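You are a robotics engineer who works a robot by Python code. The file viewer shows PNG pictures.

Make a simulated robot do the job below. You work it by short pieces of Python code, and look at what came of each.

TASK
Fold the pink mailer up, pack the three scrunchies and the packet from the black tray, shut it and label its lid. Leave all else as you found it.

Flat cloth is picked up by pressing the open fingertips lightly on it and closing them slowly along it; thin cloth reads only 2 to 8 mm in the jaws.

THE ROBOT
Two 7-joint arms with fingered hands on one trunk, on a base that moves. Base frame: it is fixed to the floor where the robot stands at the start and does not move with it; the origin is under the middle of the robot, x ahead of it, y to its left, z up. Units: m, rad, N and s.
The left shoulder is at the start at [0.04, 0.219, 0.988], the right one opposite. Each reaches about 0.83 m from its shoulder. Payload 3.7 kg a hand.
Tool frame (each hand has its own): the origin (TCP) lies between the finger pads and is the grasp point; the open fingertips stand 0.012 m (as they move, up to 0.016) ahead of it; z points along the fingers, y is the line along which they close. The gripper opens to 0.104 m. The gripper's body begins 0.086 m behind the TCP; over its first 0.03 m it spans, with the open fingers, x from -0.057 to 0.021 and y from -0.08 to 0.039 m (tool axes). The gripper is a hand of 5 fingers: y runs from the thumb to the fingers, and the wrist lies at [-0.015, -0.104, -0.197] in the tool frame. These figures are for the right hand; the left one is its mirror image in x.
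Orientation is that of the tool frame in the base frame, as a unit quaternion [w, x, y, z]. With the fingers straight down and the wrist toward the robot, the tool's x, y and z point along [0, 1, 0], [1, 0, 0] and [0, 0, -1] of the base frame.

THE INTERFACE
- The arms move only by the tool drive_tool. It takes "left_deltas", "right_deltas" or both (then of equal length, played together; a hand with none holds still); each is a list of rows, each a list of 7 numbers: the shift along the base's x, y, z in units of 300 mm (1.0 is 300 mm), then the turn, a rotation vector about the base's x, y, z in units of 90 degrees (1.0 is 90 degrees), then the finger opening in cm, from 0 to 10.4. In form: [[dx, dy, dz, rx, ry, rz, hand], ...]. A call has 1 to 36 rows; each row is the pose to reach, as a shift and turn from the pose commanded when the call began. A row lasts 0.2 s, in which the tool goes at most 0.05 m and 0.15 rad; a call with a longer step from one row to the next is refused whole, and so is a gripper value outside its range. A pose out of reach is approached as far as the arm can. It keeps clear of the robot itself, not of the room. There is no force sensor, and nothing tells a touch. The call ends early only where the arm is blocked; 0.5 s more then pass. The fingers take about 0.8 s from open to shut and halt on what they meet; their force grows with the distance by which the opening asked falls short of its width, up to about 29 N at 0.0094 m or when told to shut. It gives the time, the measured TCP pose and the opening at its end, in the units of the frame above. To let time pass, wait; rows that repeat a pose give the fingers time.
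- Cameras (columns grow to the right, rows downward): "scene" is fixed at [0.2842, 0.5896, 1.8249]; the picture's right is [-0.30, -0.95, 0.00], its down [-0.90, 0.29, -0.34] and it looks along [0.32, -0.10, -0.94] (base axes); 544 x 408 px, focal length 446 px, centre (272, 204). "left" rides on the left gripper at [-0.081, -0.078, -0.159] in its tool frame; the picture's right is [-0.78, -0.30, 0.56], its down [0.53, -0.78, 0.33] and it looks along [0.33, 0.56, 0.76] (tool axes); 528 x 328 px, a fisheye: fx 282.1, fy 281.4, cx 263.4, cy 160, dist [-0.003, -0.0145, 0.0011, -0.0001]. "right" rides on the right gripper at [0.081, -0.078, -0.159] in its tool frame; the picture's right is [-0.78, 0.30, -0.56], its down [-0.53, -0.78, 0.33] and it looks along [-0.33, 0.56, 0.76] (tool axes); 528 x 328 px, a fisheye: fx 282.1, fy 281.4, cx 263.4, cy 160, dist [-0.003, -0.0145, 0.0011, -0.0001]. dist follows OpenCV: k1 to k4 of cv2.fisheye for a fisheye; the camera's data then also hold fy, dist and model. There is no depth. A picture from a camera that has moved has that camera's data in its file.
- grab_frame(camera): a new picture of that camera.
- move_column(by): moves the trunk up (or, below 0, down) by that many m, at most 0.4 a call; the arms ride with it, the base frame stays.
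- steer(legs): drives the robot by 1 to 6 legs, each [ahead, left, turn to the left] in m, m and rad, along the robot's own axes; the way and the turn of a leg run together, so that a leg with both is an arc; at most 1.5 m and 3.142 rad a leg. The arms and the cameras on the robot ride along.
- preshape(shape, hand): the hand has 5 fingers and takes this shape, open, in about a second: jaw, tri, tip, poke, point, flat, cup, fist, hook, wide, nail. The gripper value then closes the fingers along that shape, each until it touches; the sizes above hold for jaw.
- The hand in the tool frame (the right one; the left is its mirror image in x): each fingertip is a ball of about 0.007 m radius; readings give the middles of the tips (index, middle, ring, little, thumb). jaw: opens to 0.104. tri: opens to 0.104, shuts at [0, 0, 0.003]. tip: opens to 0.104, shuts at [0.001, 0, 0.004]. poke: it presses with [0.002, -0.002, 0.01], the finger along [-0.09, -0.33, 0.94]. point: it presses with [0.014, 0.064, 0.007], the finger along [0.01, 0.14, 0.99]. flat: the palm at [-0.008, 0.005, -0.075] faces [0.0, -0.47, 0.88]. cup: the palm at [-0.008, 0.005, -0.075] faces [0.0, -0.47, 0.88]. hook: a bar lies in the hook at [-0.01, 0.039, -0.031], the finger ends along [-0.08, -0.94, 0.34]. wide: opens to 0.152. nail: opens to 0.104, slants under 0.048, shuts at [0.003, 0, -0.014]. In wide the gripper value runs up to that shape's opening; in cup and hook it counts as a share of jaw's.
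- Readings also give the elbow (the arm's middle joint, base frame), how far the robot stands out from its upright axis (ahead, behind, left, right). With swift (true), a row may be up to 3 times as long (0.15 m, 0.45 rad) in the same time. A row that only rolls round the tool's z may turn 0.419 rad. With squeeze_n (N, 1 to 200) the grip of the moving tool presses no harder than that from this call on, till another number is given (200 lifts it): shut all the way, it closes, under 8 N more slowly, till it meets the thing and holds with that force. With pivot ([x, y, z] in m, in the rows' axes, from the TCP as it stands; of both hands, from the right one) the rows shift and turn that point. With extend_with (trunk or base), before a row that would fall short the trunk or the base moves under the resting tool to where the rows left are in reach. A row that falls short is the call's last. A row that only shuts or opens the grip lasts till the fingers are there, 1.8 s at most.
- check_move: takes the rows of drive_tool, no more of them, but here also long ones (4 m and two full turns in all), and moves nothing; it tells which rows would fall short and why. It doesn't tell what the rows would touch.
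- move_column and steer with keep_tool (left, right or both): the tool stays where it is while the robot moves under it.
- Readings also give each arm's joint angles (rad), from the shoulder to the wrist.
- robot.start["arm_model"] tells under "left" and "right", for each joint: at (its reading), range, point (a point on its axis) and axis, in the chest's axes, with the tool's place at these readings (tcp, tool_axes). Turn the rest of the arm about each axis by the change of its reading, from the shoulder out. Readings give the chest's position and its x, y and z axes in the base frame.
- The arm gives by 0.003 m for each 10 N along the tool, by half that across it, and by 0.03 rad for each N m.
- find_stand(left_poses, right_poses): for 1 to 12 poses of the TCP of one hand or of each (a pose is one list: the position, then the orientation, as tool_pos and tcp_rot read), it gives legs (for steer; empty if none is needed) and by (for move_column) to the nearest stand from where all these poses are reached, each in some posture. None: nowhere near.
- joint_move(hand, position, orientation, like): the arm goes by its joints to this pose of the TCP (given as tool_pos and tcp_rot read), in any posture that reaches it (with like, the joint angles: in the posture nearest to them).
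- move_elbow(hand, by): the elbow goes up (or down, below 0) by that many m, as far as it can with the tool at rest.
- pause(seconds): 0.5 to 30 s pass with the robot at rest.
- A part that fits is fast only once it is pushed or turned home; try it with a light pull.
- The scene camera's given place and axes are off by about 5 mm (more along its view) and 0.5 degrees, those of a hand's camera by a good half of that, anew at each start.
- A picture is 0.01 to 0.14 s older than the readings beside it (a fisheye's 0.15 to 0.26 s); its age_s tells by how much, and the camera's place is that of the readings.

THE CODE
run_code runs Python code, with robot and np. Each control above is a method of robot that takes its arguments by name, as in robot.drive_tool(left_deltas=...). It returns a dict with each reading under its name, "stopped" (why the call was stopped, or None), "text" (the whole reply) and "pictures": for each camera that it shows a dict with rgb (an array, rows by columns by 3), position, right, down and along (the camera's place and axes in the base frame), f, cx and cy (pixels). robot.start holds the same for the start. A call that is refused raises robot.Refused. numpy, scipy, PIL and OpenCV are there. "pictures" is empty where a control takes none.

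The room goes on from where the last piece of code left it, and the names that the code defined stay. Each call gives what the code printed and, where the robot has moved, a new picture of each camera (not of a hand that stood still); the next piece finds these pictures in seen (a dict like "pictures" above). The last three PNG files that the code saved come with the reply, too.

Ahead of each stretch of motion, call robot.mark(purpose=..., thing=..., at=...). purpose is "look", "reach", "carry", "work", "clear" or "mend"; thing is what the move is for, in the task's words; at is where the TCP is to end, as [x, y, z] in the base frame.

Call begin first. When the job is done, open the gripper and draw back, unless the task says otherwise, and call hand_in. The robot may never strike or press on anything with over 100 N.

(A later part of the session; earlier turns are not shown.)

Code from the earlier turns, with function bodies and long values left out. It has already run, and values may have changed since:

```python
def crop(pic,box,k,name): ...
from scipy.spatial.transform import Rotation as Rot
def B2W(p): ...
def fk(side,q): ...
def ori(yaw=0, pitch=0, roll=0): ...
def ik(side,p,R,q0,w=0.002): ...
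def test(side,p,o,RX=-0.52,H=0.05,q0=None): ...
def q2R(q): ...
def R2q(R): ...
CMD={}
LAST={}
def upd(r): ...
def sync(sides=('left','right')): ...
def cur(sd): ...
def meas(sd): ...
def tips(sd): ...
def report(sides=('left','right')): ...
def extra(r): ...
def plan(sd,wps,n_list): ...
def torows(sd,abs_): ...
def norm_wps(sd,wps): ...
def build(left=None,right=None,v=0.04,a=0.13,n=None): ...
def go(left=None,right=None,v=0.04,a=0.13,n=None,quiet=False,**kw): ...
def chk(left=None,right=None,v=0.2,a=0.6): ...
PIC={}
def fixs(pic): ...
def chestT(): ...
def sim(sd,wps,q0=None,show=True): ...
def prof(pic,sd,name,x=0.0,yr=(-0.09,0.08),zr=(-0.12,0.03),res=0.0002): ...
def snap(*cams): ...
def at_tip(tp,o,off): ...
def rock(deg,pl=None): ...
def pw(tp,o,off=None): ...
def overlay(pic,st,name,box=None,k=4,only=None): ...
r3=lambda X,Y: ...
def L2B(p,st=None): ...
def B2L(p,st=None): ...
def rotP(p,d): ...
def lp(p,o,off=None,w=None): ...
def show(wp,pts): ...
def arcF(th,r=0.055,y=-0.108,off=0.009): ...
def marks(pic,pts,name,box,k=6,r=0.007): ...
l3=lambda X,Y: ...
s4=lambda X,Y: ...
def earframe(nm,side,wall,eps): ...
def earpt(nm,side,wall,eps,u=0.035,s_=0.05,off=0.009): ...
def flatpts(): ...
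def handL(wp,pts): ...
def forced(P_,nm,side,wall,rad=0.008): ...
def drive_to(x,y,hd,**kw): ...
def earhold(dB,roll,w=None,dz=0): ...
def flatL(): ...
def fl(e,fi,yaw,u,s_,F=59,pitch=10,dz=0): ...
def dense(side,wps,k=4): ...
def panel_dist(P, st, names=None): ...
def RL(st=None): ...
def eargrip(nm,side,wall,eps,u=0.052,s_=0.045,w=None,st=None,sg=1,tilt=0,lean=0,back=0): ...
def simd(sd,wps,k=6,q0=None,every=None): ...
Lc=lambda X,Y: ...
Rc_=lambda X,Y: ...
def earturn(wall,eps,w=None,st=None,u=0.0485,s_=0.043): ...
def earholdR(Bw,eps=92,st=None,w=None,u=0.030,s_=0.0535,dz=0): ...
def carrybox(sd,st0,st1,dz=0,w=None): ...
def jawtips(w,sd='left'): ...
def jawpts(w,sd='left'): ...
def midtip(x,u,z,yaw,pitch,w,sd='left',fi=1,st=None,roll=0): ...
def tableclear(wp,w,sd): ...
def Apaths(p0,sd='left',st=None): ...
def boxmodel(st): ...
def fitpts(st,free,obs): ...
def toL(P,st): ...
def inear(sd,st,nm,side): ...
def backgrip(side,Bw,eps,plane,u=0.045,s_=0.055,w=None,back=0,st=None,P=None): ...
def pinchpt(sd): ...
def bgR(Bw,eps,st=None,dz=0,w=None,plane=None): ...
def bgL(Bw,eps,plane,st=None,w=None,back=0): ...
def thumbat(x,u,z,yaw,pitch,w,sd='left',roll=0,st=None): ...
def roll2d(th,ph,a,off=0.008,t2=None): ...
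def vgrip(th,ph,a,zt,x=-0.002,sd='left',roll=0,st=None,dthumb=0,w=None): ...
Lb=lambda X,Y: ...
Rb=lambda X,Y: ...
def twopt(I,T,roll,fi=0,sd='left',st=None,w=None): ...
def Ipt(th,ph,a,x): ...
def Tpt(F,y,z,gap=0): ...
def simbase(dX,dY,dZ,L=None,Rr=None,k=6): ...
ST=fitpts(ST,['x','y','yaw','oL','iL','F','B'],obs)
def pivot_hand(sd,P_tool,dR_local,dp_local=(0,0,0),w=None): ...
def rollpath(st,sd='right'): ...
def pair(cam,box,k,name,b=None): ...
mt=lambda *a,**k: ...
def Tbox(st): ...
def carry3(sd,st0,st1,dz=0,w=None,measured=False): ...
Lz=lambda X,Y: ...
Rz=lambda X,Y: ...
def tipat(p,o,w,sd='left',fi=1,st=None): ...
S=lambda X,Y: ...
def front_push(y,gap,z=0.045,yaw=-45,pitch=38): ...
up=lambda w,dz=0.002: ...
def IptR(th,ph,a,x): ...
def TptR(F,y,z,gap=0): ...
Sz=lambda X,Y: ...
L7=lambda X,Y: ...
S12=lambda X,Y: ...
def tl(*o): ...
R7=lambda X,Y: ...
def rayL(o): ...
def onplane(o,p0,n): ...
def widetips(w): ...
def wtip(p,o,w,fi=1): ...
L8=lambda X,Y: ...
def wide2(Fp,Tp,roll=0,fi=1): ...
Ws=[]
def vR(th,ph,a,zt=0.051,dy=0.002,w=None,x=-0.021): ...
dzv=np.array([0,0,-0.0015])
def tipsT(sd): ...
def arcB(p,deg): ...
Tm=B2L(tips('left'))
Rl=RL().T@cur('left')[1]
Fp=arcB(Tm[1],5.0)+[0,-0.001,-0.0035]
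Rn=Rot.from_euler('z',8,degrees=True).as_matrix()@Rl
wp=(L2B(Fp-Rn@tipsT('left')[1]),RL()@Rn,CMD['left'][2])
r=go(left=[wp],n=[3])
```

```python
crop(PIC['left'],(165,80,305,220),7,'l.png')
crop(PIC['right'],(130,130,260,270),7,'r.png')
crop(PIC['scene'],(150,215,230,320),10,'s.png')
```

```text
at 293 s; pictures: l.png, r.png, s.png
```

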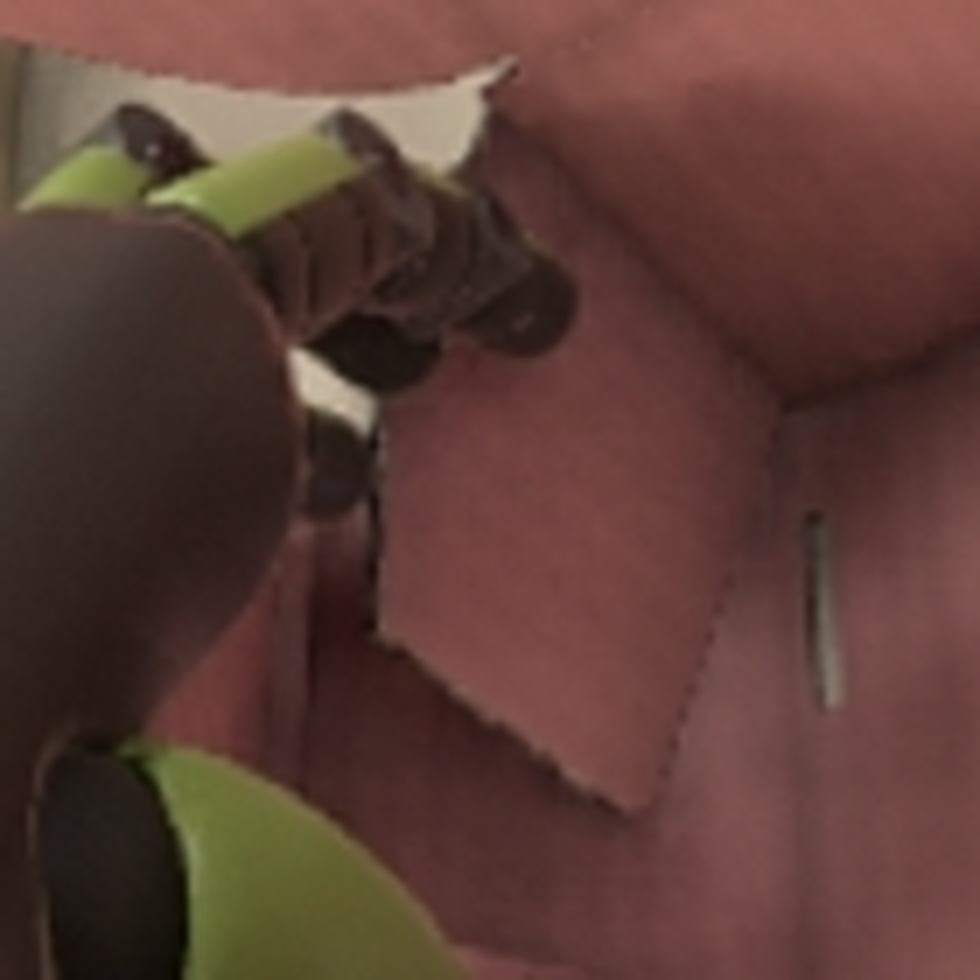

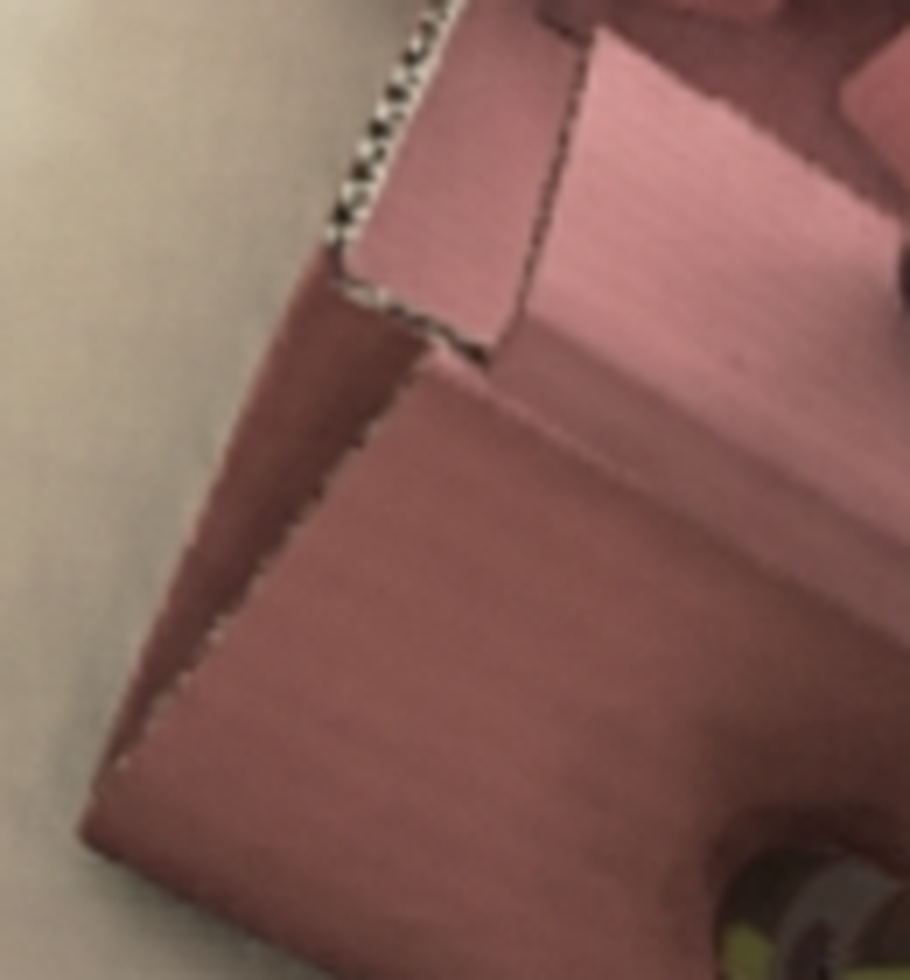

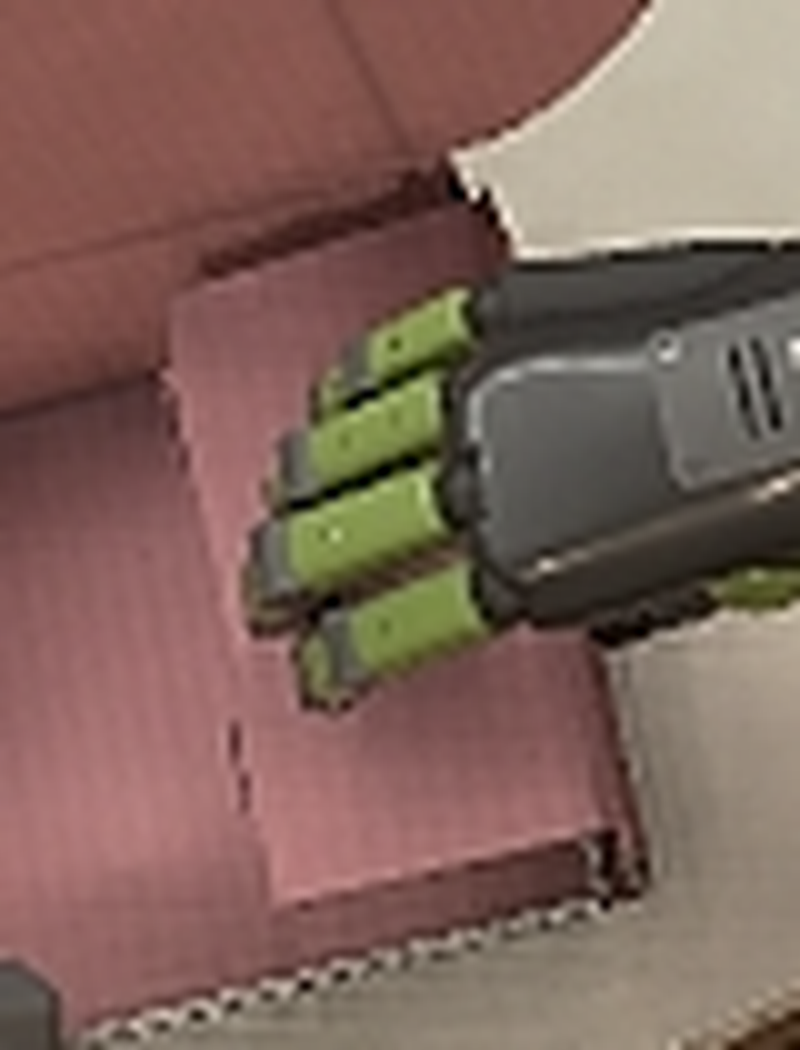

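```python
Tm=B2L(tips('left'));Rl=RL().T@cur('left')[1]
c1=B2L(cur('left')[0])+Rl@tipsT('left')[1];print(c1)
Fa=c1+[-0.001,-0.011,0.0];Fb=c1+[-0.006,-0.0115,-0.002]
Ra=Rot.from_euler('z',1,degrees=True).as_matrix()@Rl;Rb=Rot.from_euler('z',4,degrees=True).as_matrix()@Rl
mk=lambda F,R:(L2B(F-R@tipsT('left')[1]),RL()@R,CMD['left'][2])
wr=vR(88,84,.047,zt=0.050,dy=0.001,w=6.1)
r=go(left=[mk(Fa,Ra),mk(Fb,Rb)],right=[wr,wr],n=[3,2])
print(B2L(tips('left')).round(4));print(LAST['left_fingertips'],LAST['right_width'])
snap('scene','left','right')
crop(PIC['scene'],(20,170,320,388),4,'s.png')
crop(PIC['left'],(0,0,528,328),2,'l.png')
crop(PIC['right'],(0,0,528,328),2,'r.png')
```

```text
[0.0469 0.1262 0.0803]
(88, 84, 0.047) finger [0.047  0.0959] thumb [-0.0098  0.05  ] w 5.8 pitch 39.0
>> left joints allow a turn about the tool's z of: [2.094, -1.745]
>> right joints allow a turn about the tool's z of: [0.698, -0.873]
t 294.9 stopped None
left p [-0.1033  0.1126  0.0637] err [-0.0012  0.0022  0.0049] rot err [ 0.5 -0.5 -0.2] w 0.1458 q [ 0.87  0.29 -0.84  1.57  0.23 -1.52  0.9 ] elbow [-0.42  0.31  0.16]
right p [-0.1278 -0.0652  0.0758] err [-0.0003 -0.0004  0.0001] rot err [-0.2 -0.1 -0. ] w 0.0635 q [ 0.82  0.48 -0.67  1.12  2.02 -1.11 -1.35] elbow [-0.44 -0.34  0.16]
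[[ 0.0393  0.0976  0.0795]
 [ 0.0393  0.116   0.0841]
 [ 0.0261  0.1281  0.0805]
 [ 0.0157  0.1428  0.1008]
 [-0.1076  0.0564  0.0665]]
[[-0.0064, 0.076, -0.0088], [0.0111, 0.0824, -0.0126], [0.0268, 0.0736, -0.0097], [0.0442, 0.0705, -0.0303], [0.0028, -0.0769, -0.01]] 0.0635
at 295 s; pictures: scene, right, left, s.png, l.png, r.png
```

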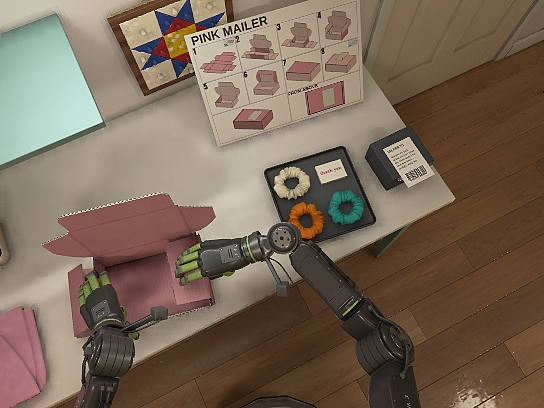

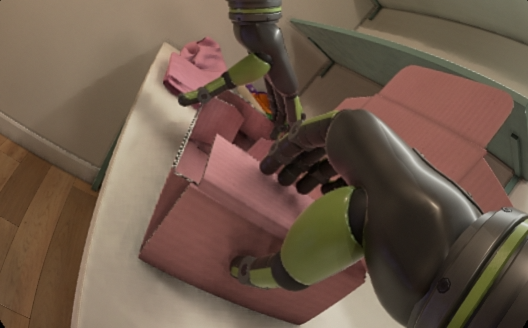

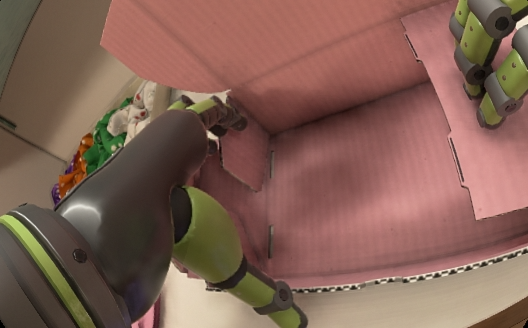

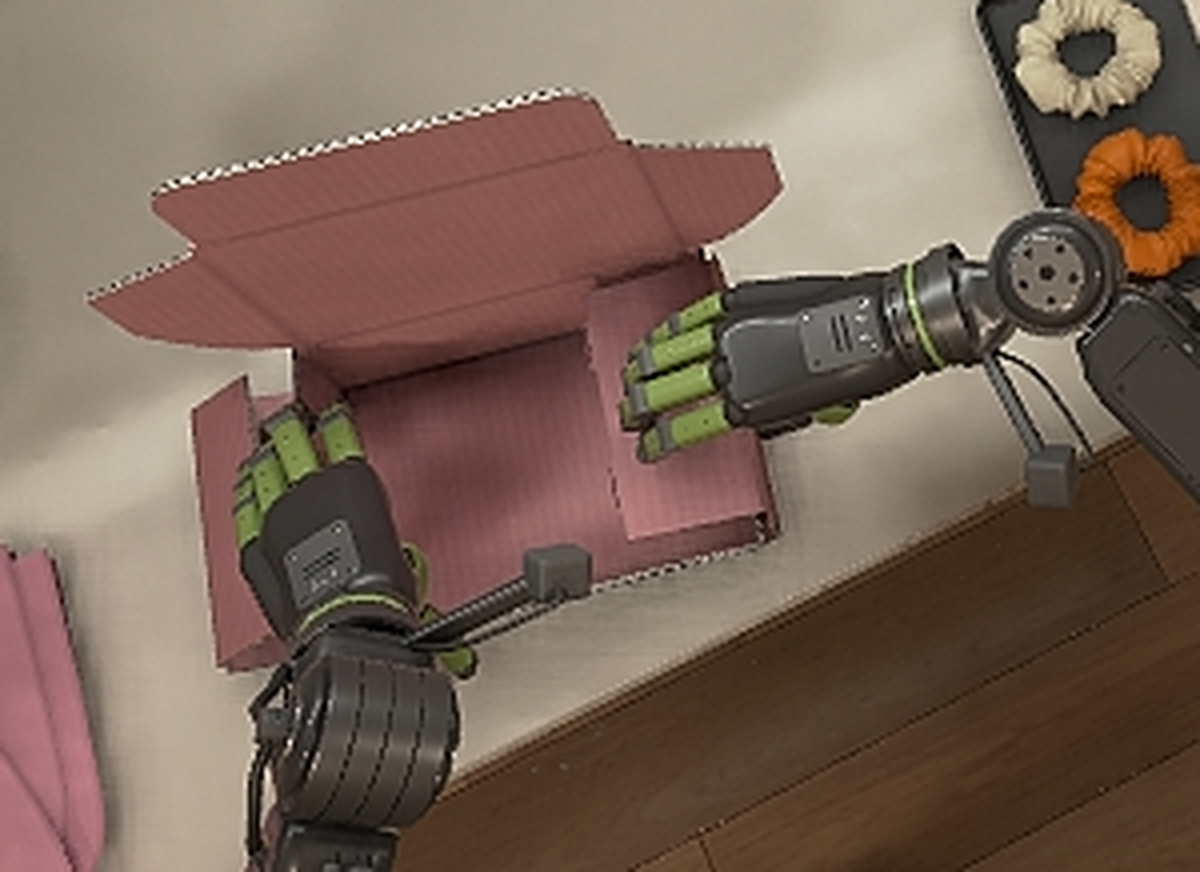

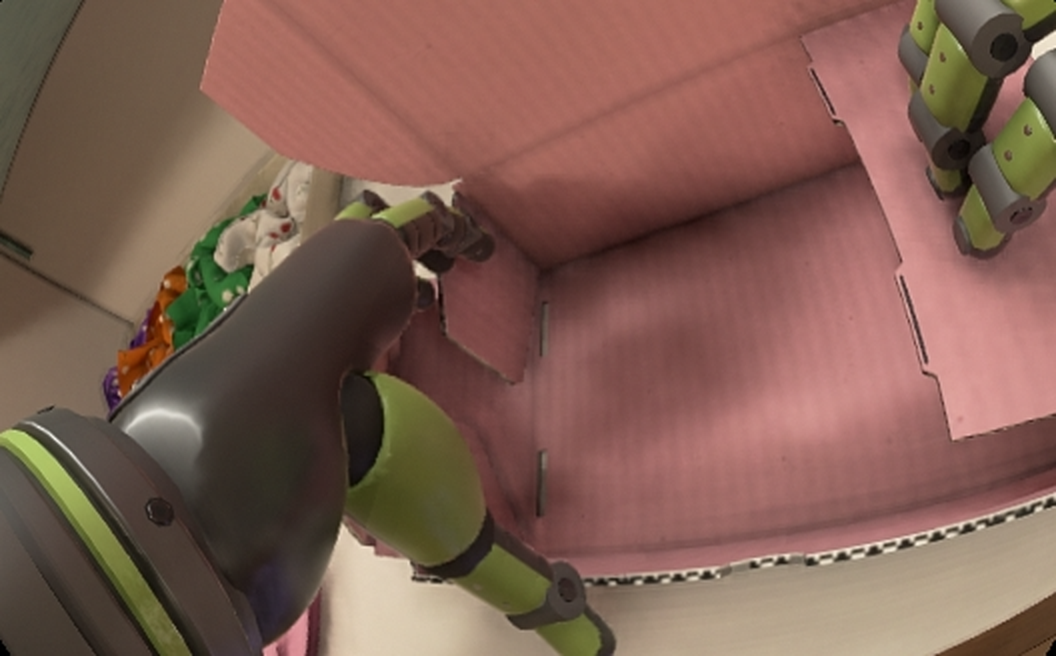

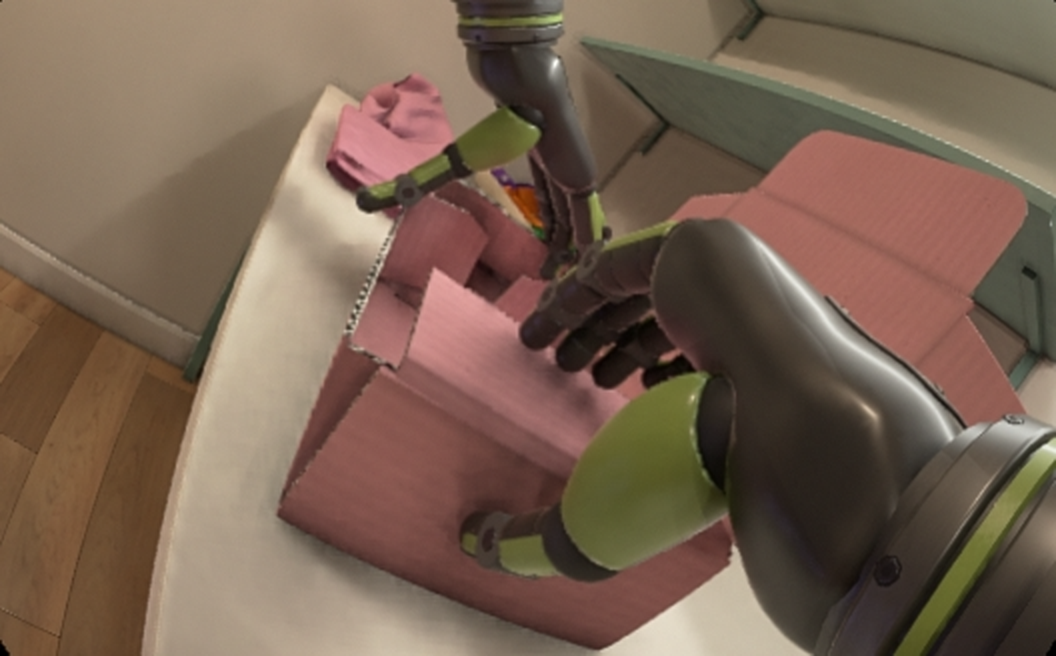

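```python
s2=dict(ST,z=0.003,eBL=90,iR=85,oR=89,oL=25,iL=95)
obs=[S(195,250)+('lid',2),S(630,143)+('lid',3),S(296,350)+('B',3) ,S(343,388)+('base',3)]
M=boxmodel(s2)
for k in ('base','B','F','lid','tuck'): print(k,M[k].round(3).tolist(), [B2L(p).round(3).tolist() for p in M[k]])
overlay(PIC['scene'],dict(s2,B=86,F=80),'s.png',(20,170,320,388),4,only=('base','B','F','lid','tuck','dL','dR'))
overlay(PIC['left'],dict(s2,B=86,F=80),'l.png',None,2,only=('base','B','F','lid','eBL','iR'))
overlay(PIC['right'],dict(s2,B=86,F=80),'r.png',None,2,only=('base','B','F','lid','tuck','oR','iR'))
```

```text
base [[-0.186, -0.073, 0.004], [-0.036, -0.104, 0.004], [0.013, 0.13, 0.004], [-0.137, 0.161, 0.004]] [[-0.076, -0.12, 0.004], [0.076, -0.12, 0.004], [0.076, 0.12, 0.004], [-0.076, 0.12, 0.004]]
B [[-0.036, -0.102, 0.004], [0.012, 0.127, 0.004], [0.022, 0.125, 0.078], [-0.026, -0.104, 0.078]] [[0.076, -0.117, 0.004], [0.076, 0.117, 0.004], [0.086, 0.117, 0.078], [0.086, -0.117, 0.078]]
F [[-0.185, -0.071, 0.004], [-0.138, 0.158, 0.004], [-0.15, 0.161, 0.077], [-0.198, -0.068, 0.077]] [[-0.076, -0.117, 0.004], [-0.077, 0.117, 0.004], [-0.089, 0.117, 0.077], [-0.089, -0.117, 0.077]]
lid [[-0.024, -0.095, 0.078], [0.02, 0.116, 0.078], [0.036, 0.113, 0.227], [-0.008, -0.098, 0.227]] [[0.086, -0.108, 0.078], [0.086, 0.108, 0.078], [0.103, 0.108, 0.227], [0.103, -0.108, 0.227]]
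tuck [[-0.008, -0.095, 0.227], [0.035, 0.109, 0.227], [0.041, 0.108, 0.282], [0.041, 0.104, 0.291], [0.039, 0.095, 0.295], [0.002, -0.083, 0.295], [0.0, -0.092, 0.291], [-0.002, -0.096, 0.282]] [[0.103, -0.104, 0.227], [0.103, 0.104, 0.227], [0.108, 0.104, 0.282], [0.109, 0.1, 0.291], [0.11, 0.091, 0.295], [0.11, -0.091, 0.295], [0.109, -0.1, 0.291], [0.108, -0.104, 0.282]]
at 295 s; pictures: s.png, l.png, r.png
```

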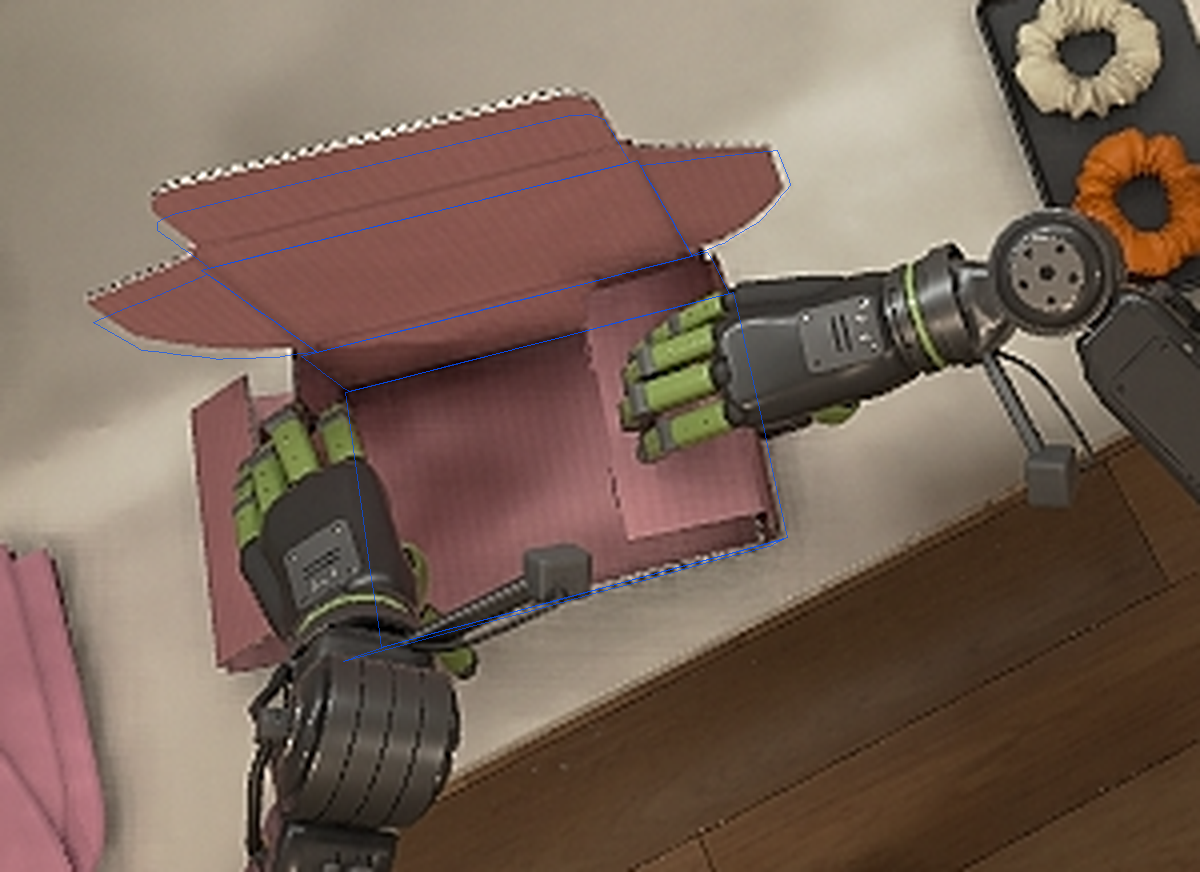

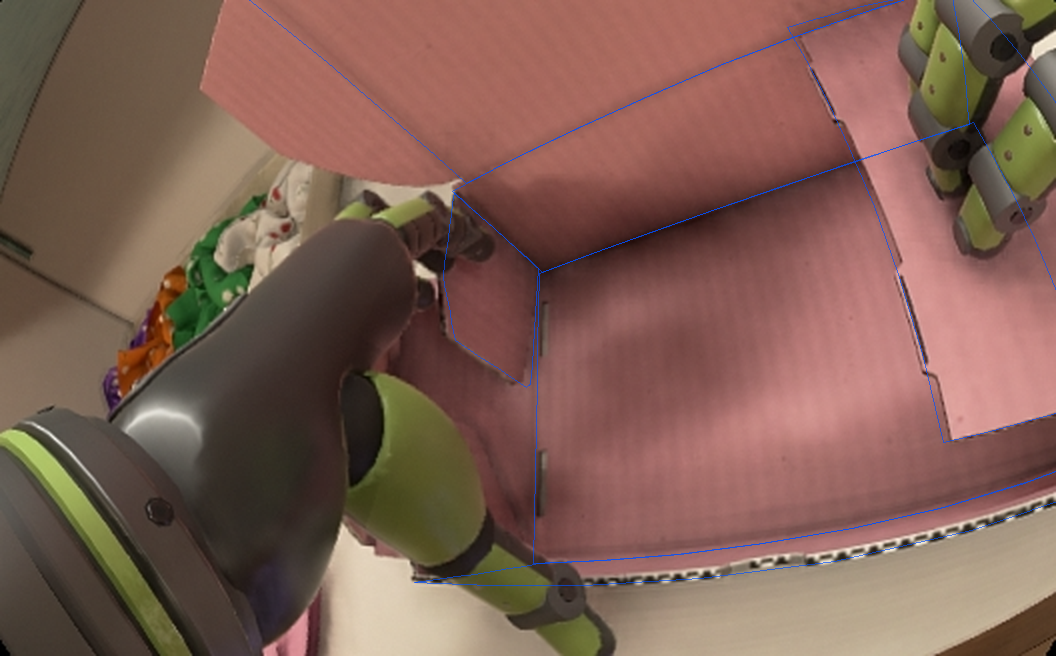

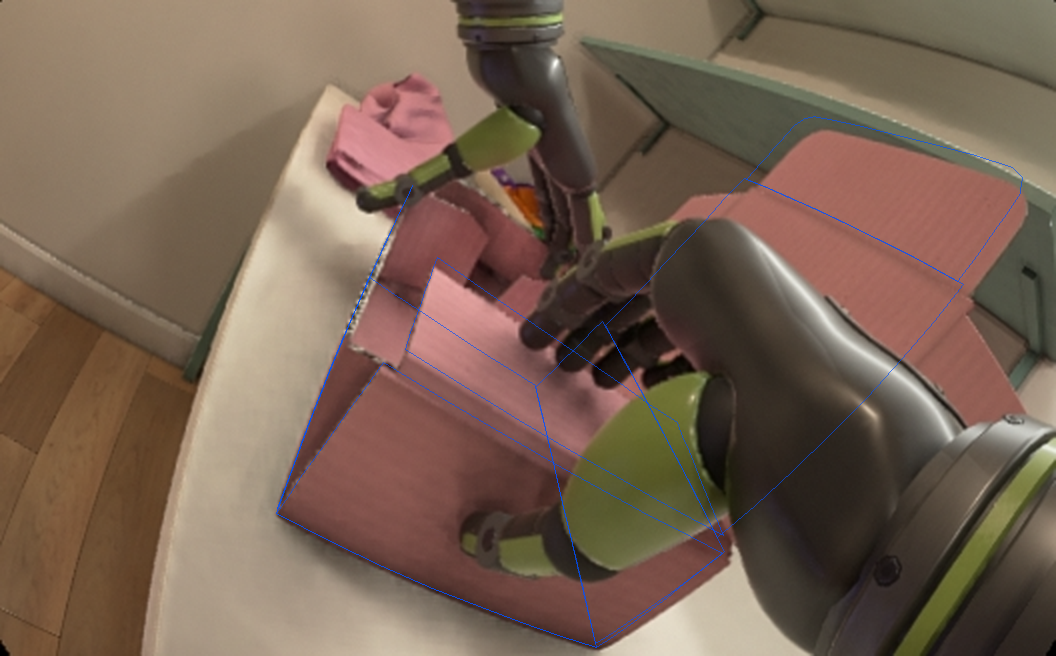

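```python
s3=fitpts(dict(s2,B=84.5,F=80),['oL','iL'],[S(246,376)+('iL',2),S(193,410)+('iL',1),S(218,668)+('iL',0)])
M=boxmodel(s3)
for k in ('oL','iL','eBL'): print(k,[B2L(p).round(4).tolist() for p in M[k]])
crop(PIC['left'],(165,80,305,220),7,'l.png')
crop(PIC['right'],(170,60,330,170),7,'r.png')
crop(PIC['scene'],(60,245,150,345),10,'s.png')
```

```text
{'oL': 28.2065, 'iL': 102.2131} res [-0.1  0.4  2.5  1.   3.6  0.3]
oL [[-0.0765, 0.1195, 0.004], [0.0765, 0.1195, 0.004], [0.0765, 0.186, 0.0397], [-0.0765, 0.186, 0.0397]]
iL [[-0.073, 0.1872, 0.0461], [0.073, 0.1872, 0.0461], [0.0705, 0.1406, 0.1009], [-0.0705, 0.1406, 0.1009]]
eBL [[0.0769, 0.117, 0.008], [0.0082, 0.117, 0.0146], [0.0055, 0.117, 0.0179], [0.0103, 0.117, 0.0676], [0.0364, 0.117, 0.0782], [0.0835, 0.117, 0.0767]]
at 295 s; pictures: l.png, r.png, s.png
```

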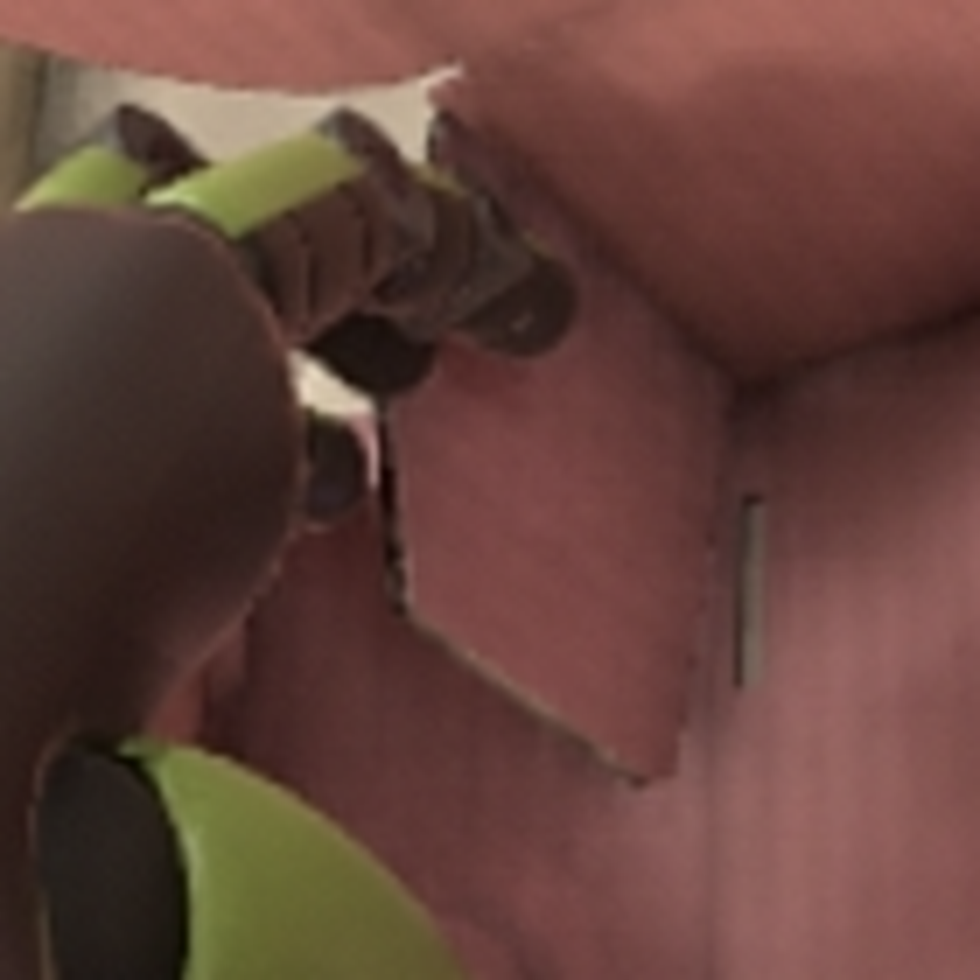

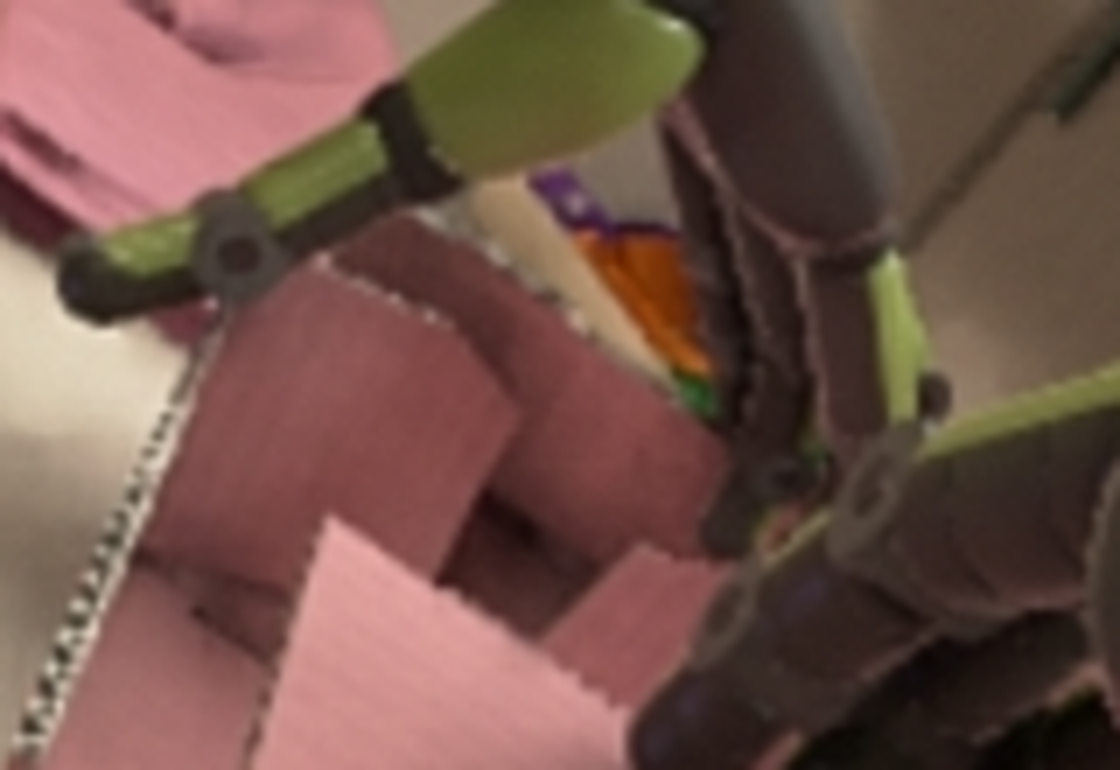

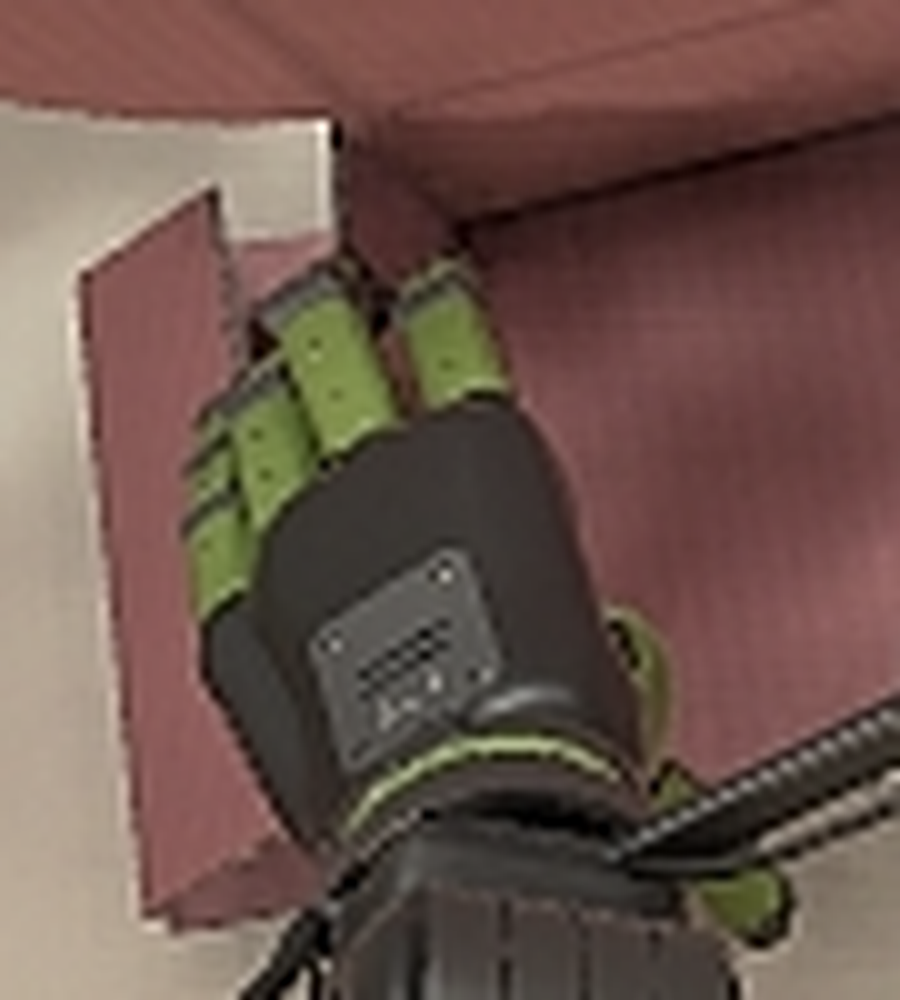

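```python
def rigid2(F,yaw_t,zt,sd='left'):
    t=tipsT(sd);Rl=RL().T@cur(sd)[1]
    d=Rl@(t[1]-t[4]);y0=np.degrees(np.arctan2(d[1],d[0]));R=Rot.from_euler('z',yaw_t-y0,degrees=True).as_matrix()@Rl
    d=R@(t[1]-t[4]);D=np.linalg.norm(d);p0=np.arcsin(d[2]/D);p1=np.arcsin((F[2]-zt)/D)
    ax=np.cross(d,[0,0,1.]);ax/=np.linalg.norm(ax);R=Rot.from_rotvec(ax*(p1-p0)).as_matrix()@R
    return (L2B(np.array(F)-R@t[1]),RL()@R,CMD[sd][2])
print(B2L(cur('left')[0])+ (RL().T@cur('left')[1])@tipsT('left')[1])
Wy=[rigid2((0.038,0.1147,0.0775),29,0.0645),rigid2((0.035,0.1147,0.0765),35.5,0.0655)]
for w in Wy: print(handL(w,tipsT('left'))[[1,2,4]].round(4).tolist(),handL(w,[[-0.081,-0.078,-0.159]]).round(3))
simd('left',Wy)
print([ (j['range']) for j in robot.start['arm_model']['left']['joints']] if 'joints' in robot.start['arm_model']['left'] else robot.start['arm_model']['left'].keys())
```

```text
[0.0409 0.1147 0.0783]
[[0.038, 0.1147, 0.0775], [0.0234, 0.125, 0.074], [-0.1011, 0.0376, 0.0645]] [[-0.074 -0.042  0.213]]
[[0.035, 0.1147, 0.0765], [0.0193, 0.1233, 0.0731], [-0.0946, 0.0223, 0.0655]] [[-0.057 -0.053  0.214]]
left [-0.102  0.102  0.06 ] [ 0.88  0.23 -0.84  1.52  0.18 -1.59  1.  ] e 0.0 elb [-0.41  0.29  0.15] wr [-0.22  0.09  0.25]
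left [-0.101  0.094  0.06 ] [ 0.9   0.17 -0.85  1.46  0.13 -1.66  1.09] e 0.0 elb [-0.4   0.27  0.16] wr [-0.21  0.07  0.25]
dict_keys(['at', 'range', 'point', 'axis', 'slides', 'tcp', 'tool_axes'])
at 295 s; pictures: none, as the robot has not moved
```

```python
print(robot.start['arm_model']['left']['range'])
r=go(left=Wy,n=[3,3])
print(B2L(tips('left')).round(4));print(LAST['left_fingertips'],LAST['right_width'])
snap('scene','left','right')
overlay(PIC['scene'],dict(s2,B=88,F=88),'s.png',(20,170,320,388),4,only=('base','B','F','lid','tuck'))
overlay(PIC['left'],dict(s2,B=88,F=88),'l.png',None,2,only=('base','B','F','lid','eBL','iR'))
overlay(PIC['right'],dict(s2,B=88,F=88),'r.png',None,2,only=('base','F','oR','iR'))
```

```text
[[-1.15192, 2.96706], [-0.40143, 2.56563], [-2.56563, 2.56563], [0.03491, 2.51327], [-2.86234, 2.86234], [-2.00713, 2.00713], [-3.00197, 3.00197]]
>> left joints allow a turn about the tool's z of: [2.269, -1.222]
t 296.5 stopped None
left p [-0.1016  0.0964  0.0624] err [-0.0002  0.0023  0.0028] rot err [ 0.3 -0.3 -0.8] w 0.1437 q [ 0.9   0.17 -0.84  1.47  0.12 -1.66  1.07] elbow [-0.41  0.28  0.16]
[[ 0.0376  0.0981  0.0754]
 [ 0.0345  0.1171  0.0789]
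 [ 0.0194  0.1248  0.0765]
 [ 0.0065  0.1373  0.0969]
 [-0.0965  0.027   0.0673]]
[[-0.0055, 0.075, -0.0085], [0.0123, 0.0826, -0.0116], [0.0268, 0.0736, -0.0097], [0.0442, 0.0705, -0.0303], [0.0045, -0.0766, -0.0095]] 0.0613
at 297 s; pictures: scene, left, s.png, l.png, r.png
```

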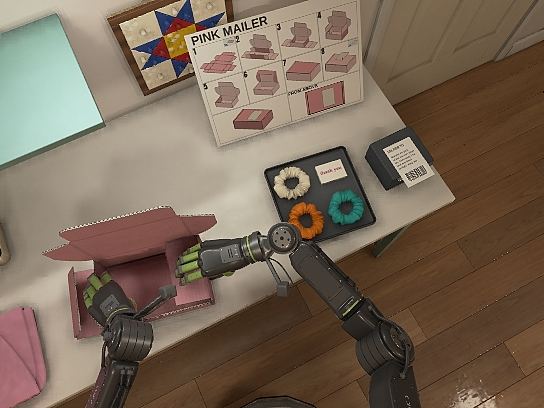

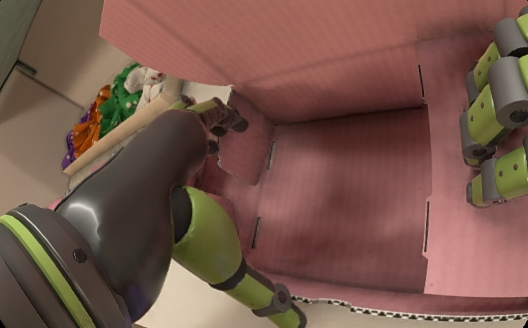

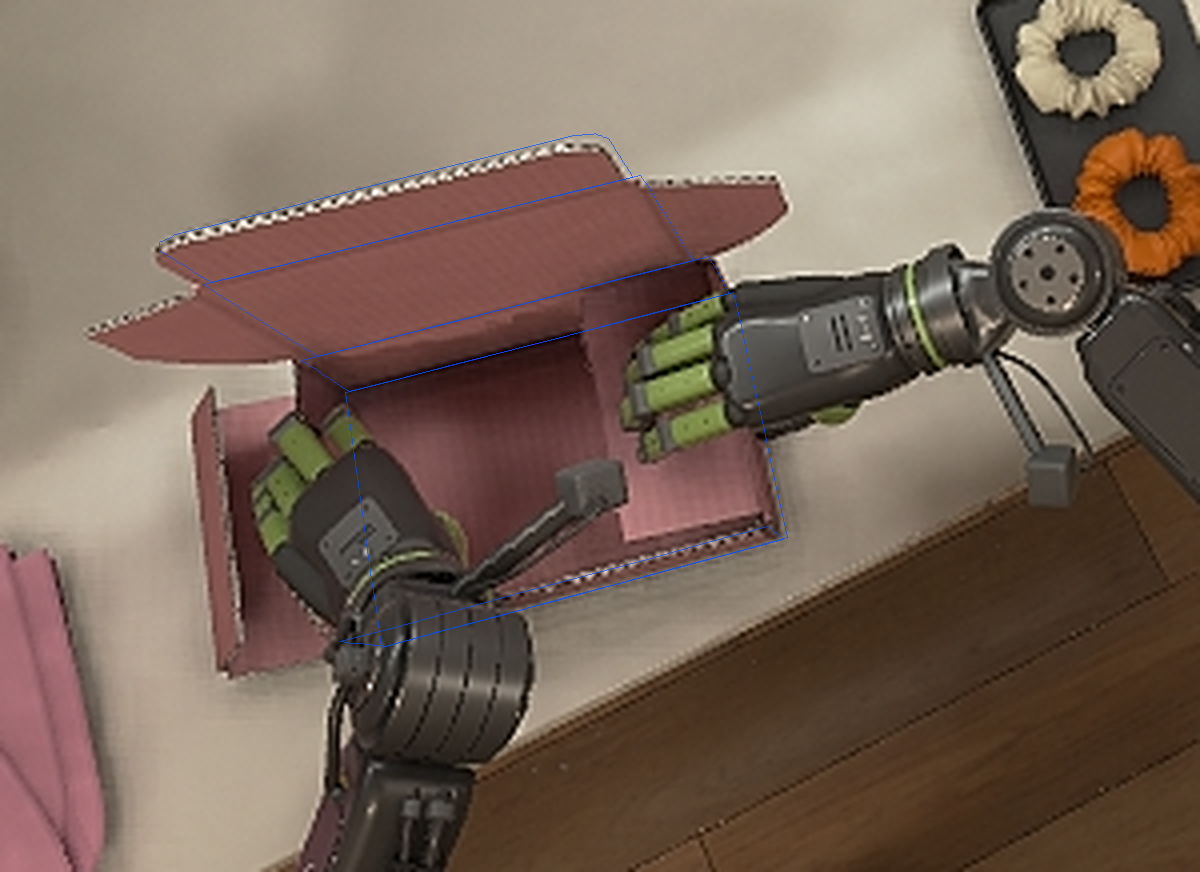

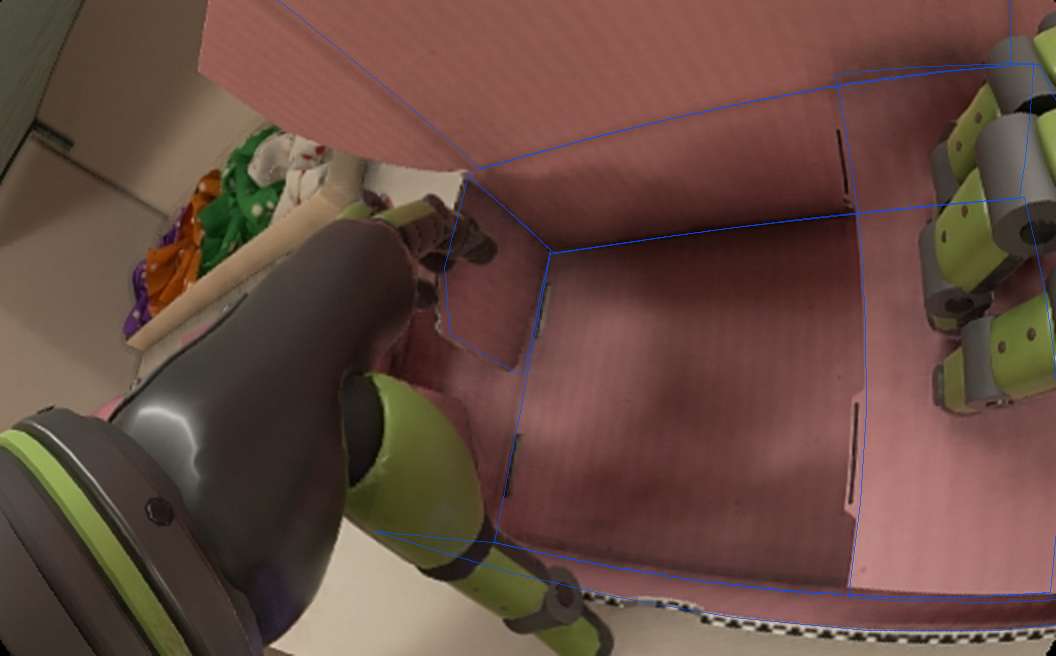

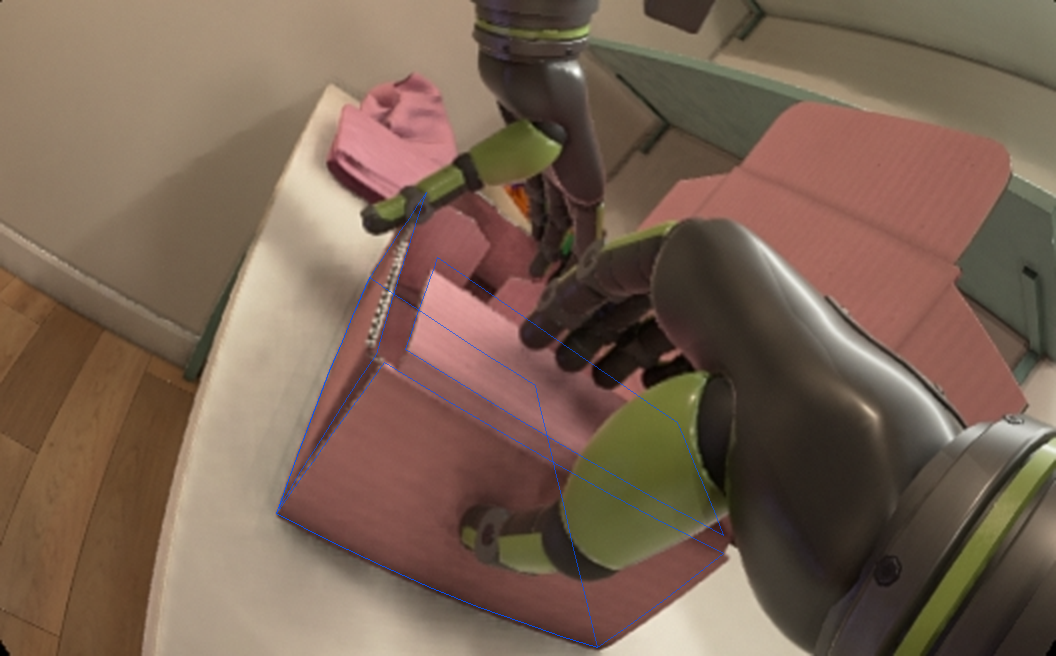

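```python
ST.update(B=89,F=87.5,oL=8,iL=98)
V=[vR(88,102,.045,0.050,0.0015),vR(89,118,.045,0.050,0.0015),vR(89,135,.043,0.049,0.0015),vR(89,154,.040,0.046,0.0015),vR(90,167,.039,0.042,0.0015)]
fin=(L2B([-0.021,-0.115,0.0435]),RL()@ori(90,0,0),0)
robot.mark(purpose='work',thing='right inner wall of the pink mailer',at=list(map(float,B2W(fin[0]))))
r=go(right=V+[fin,fin],v=0.02,a=0.12,n=[1,1,2,2,2,1,2],squeeze_n=200)
print(B2L(tips('right')).round(4),LAST['right_fingertips']);report(('left',))
print([l for l in r['text'].split('\n') if not l.startswith(('left_','right_'))][:4])
snap('scene','left','right')
crop(PIC['scene'],(20,170,320,388),4,'s.png')
crop(PIC['left'],(0,0,528,328),2,'l.png')
crop(PIC['right'],(0,0,528,328),2,'r.png')
```

```text
(88, 102, 0.045) finger [0.048  0.0808] thumb [-0.0098  0.05  ] w 5.04 pitch 28.1
(89, 118, 0.045) finger [0.0479 0.0666] thumb [-0.0089  0.05  ] w 4.42 pitch 16.3
(89, 135, 0.043) finger [0.0411 0.055 ] thumb [-0.0089  0.049 ] w 3.53 pitch 6.8
(89, 154, 0.04) finger [0.0303 0.0461] thumb [-0.0088  0.046 ] w 2.41 pitch 0.1
(90, 167, 0.039) finger [0.023 0.041] thumb [-0.008  0.042] w 1.6 pitch -1.8
>> right joints allow a turn about the tool's z of: [2.269, -0.698]
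t 299.6 stopped None
right p [-0.1286 -0.0671  0.0702] err [0.0021 0.013  0.0267] rot err [ 3.6 -1.7  0.4] w 0.0475 q [ 1.13  0.47 -1.03  1.18  1.6  -1.2  -0.87] elbow [-0.39 -0.33  0.23]
[[-0.0282 -0.0659  0.0687]
 [-0.0106 -0.0649  0.0701]
 [ 0.0067 -0.0727  0.0721]
 [ 0.0216 -0.0758  0.0846]
 [-0.0219 -0.1252  0.0668]] [[0.0064, 0.0358, 0.0038], [-0.0112, 0.0368, 0.0028], [-0.0285, 0.029, 0.0006], [-0.0436, 0.0267, -0.0119], [0.0005, -0.0235, 0.0018]]
t 299.6 stopped None
left p [-0.1052  0.0969  0.0612] err [-0.0038  0.0028  0.0016] rot err [ 0.1 -0.  -0.2] w 0.1309 q [ 0.9   0.16 -0.85  1.45  0.12 -1.66  1.08] elbow [-0.4   0.27  0.16]
['t: 299.6', "right joints allow a turn about the tool's z of: [2.269, -0.698]", 'trunk travel left (down, up): [-0.339, 0.132]', 'robot x, y, heading: [-0.0677, 0.6914, 0.16]']
at 300 s; pictures: scene, right, left, s.png, l.png, r.png
```

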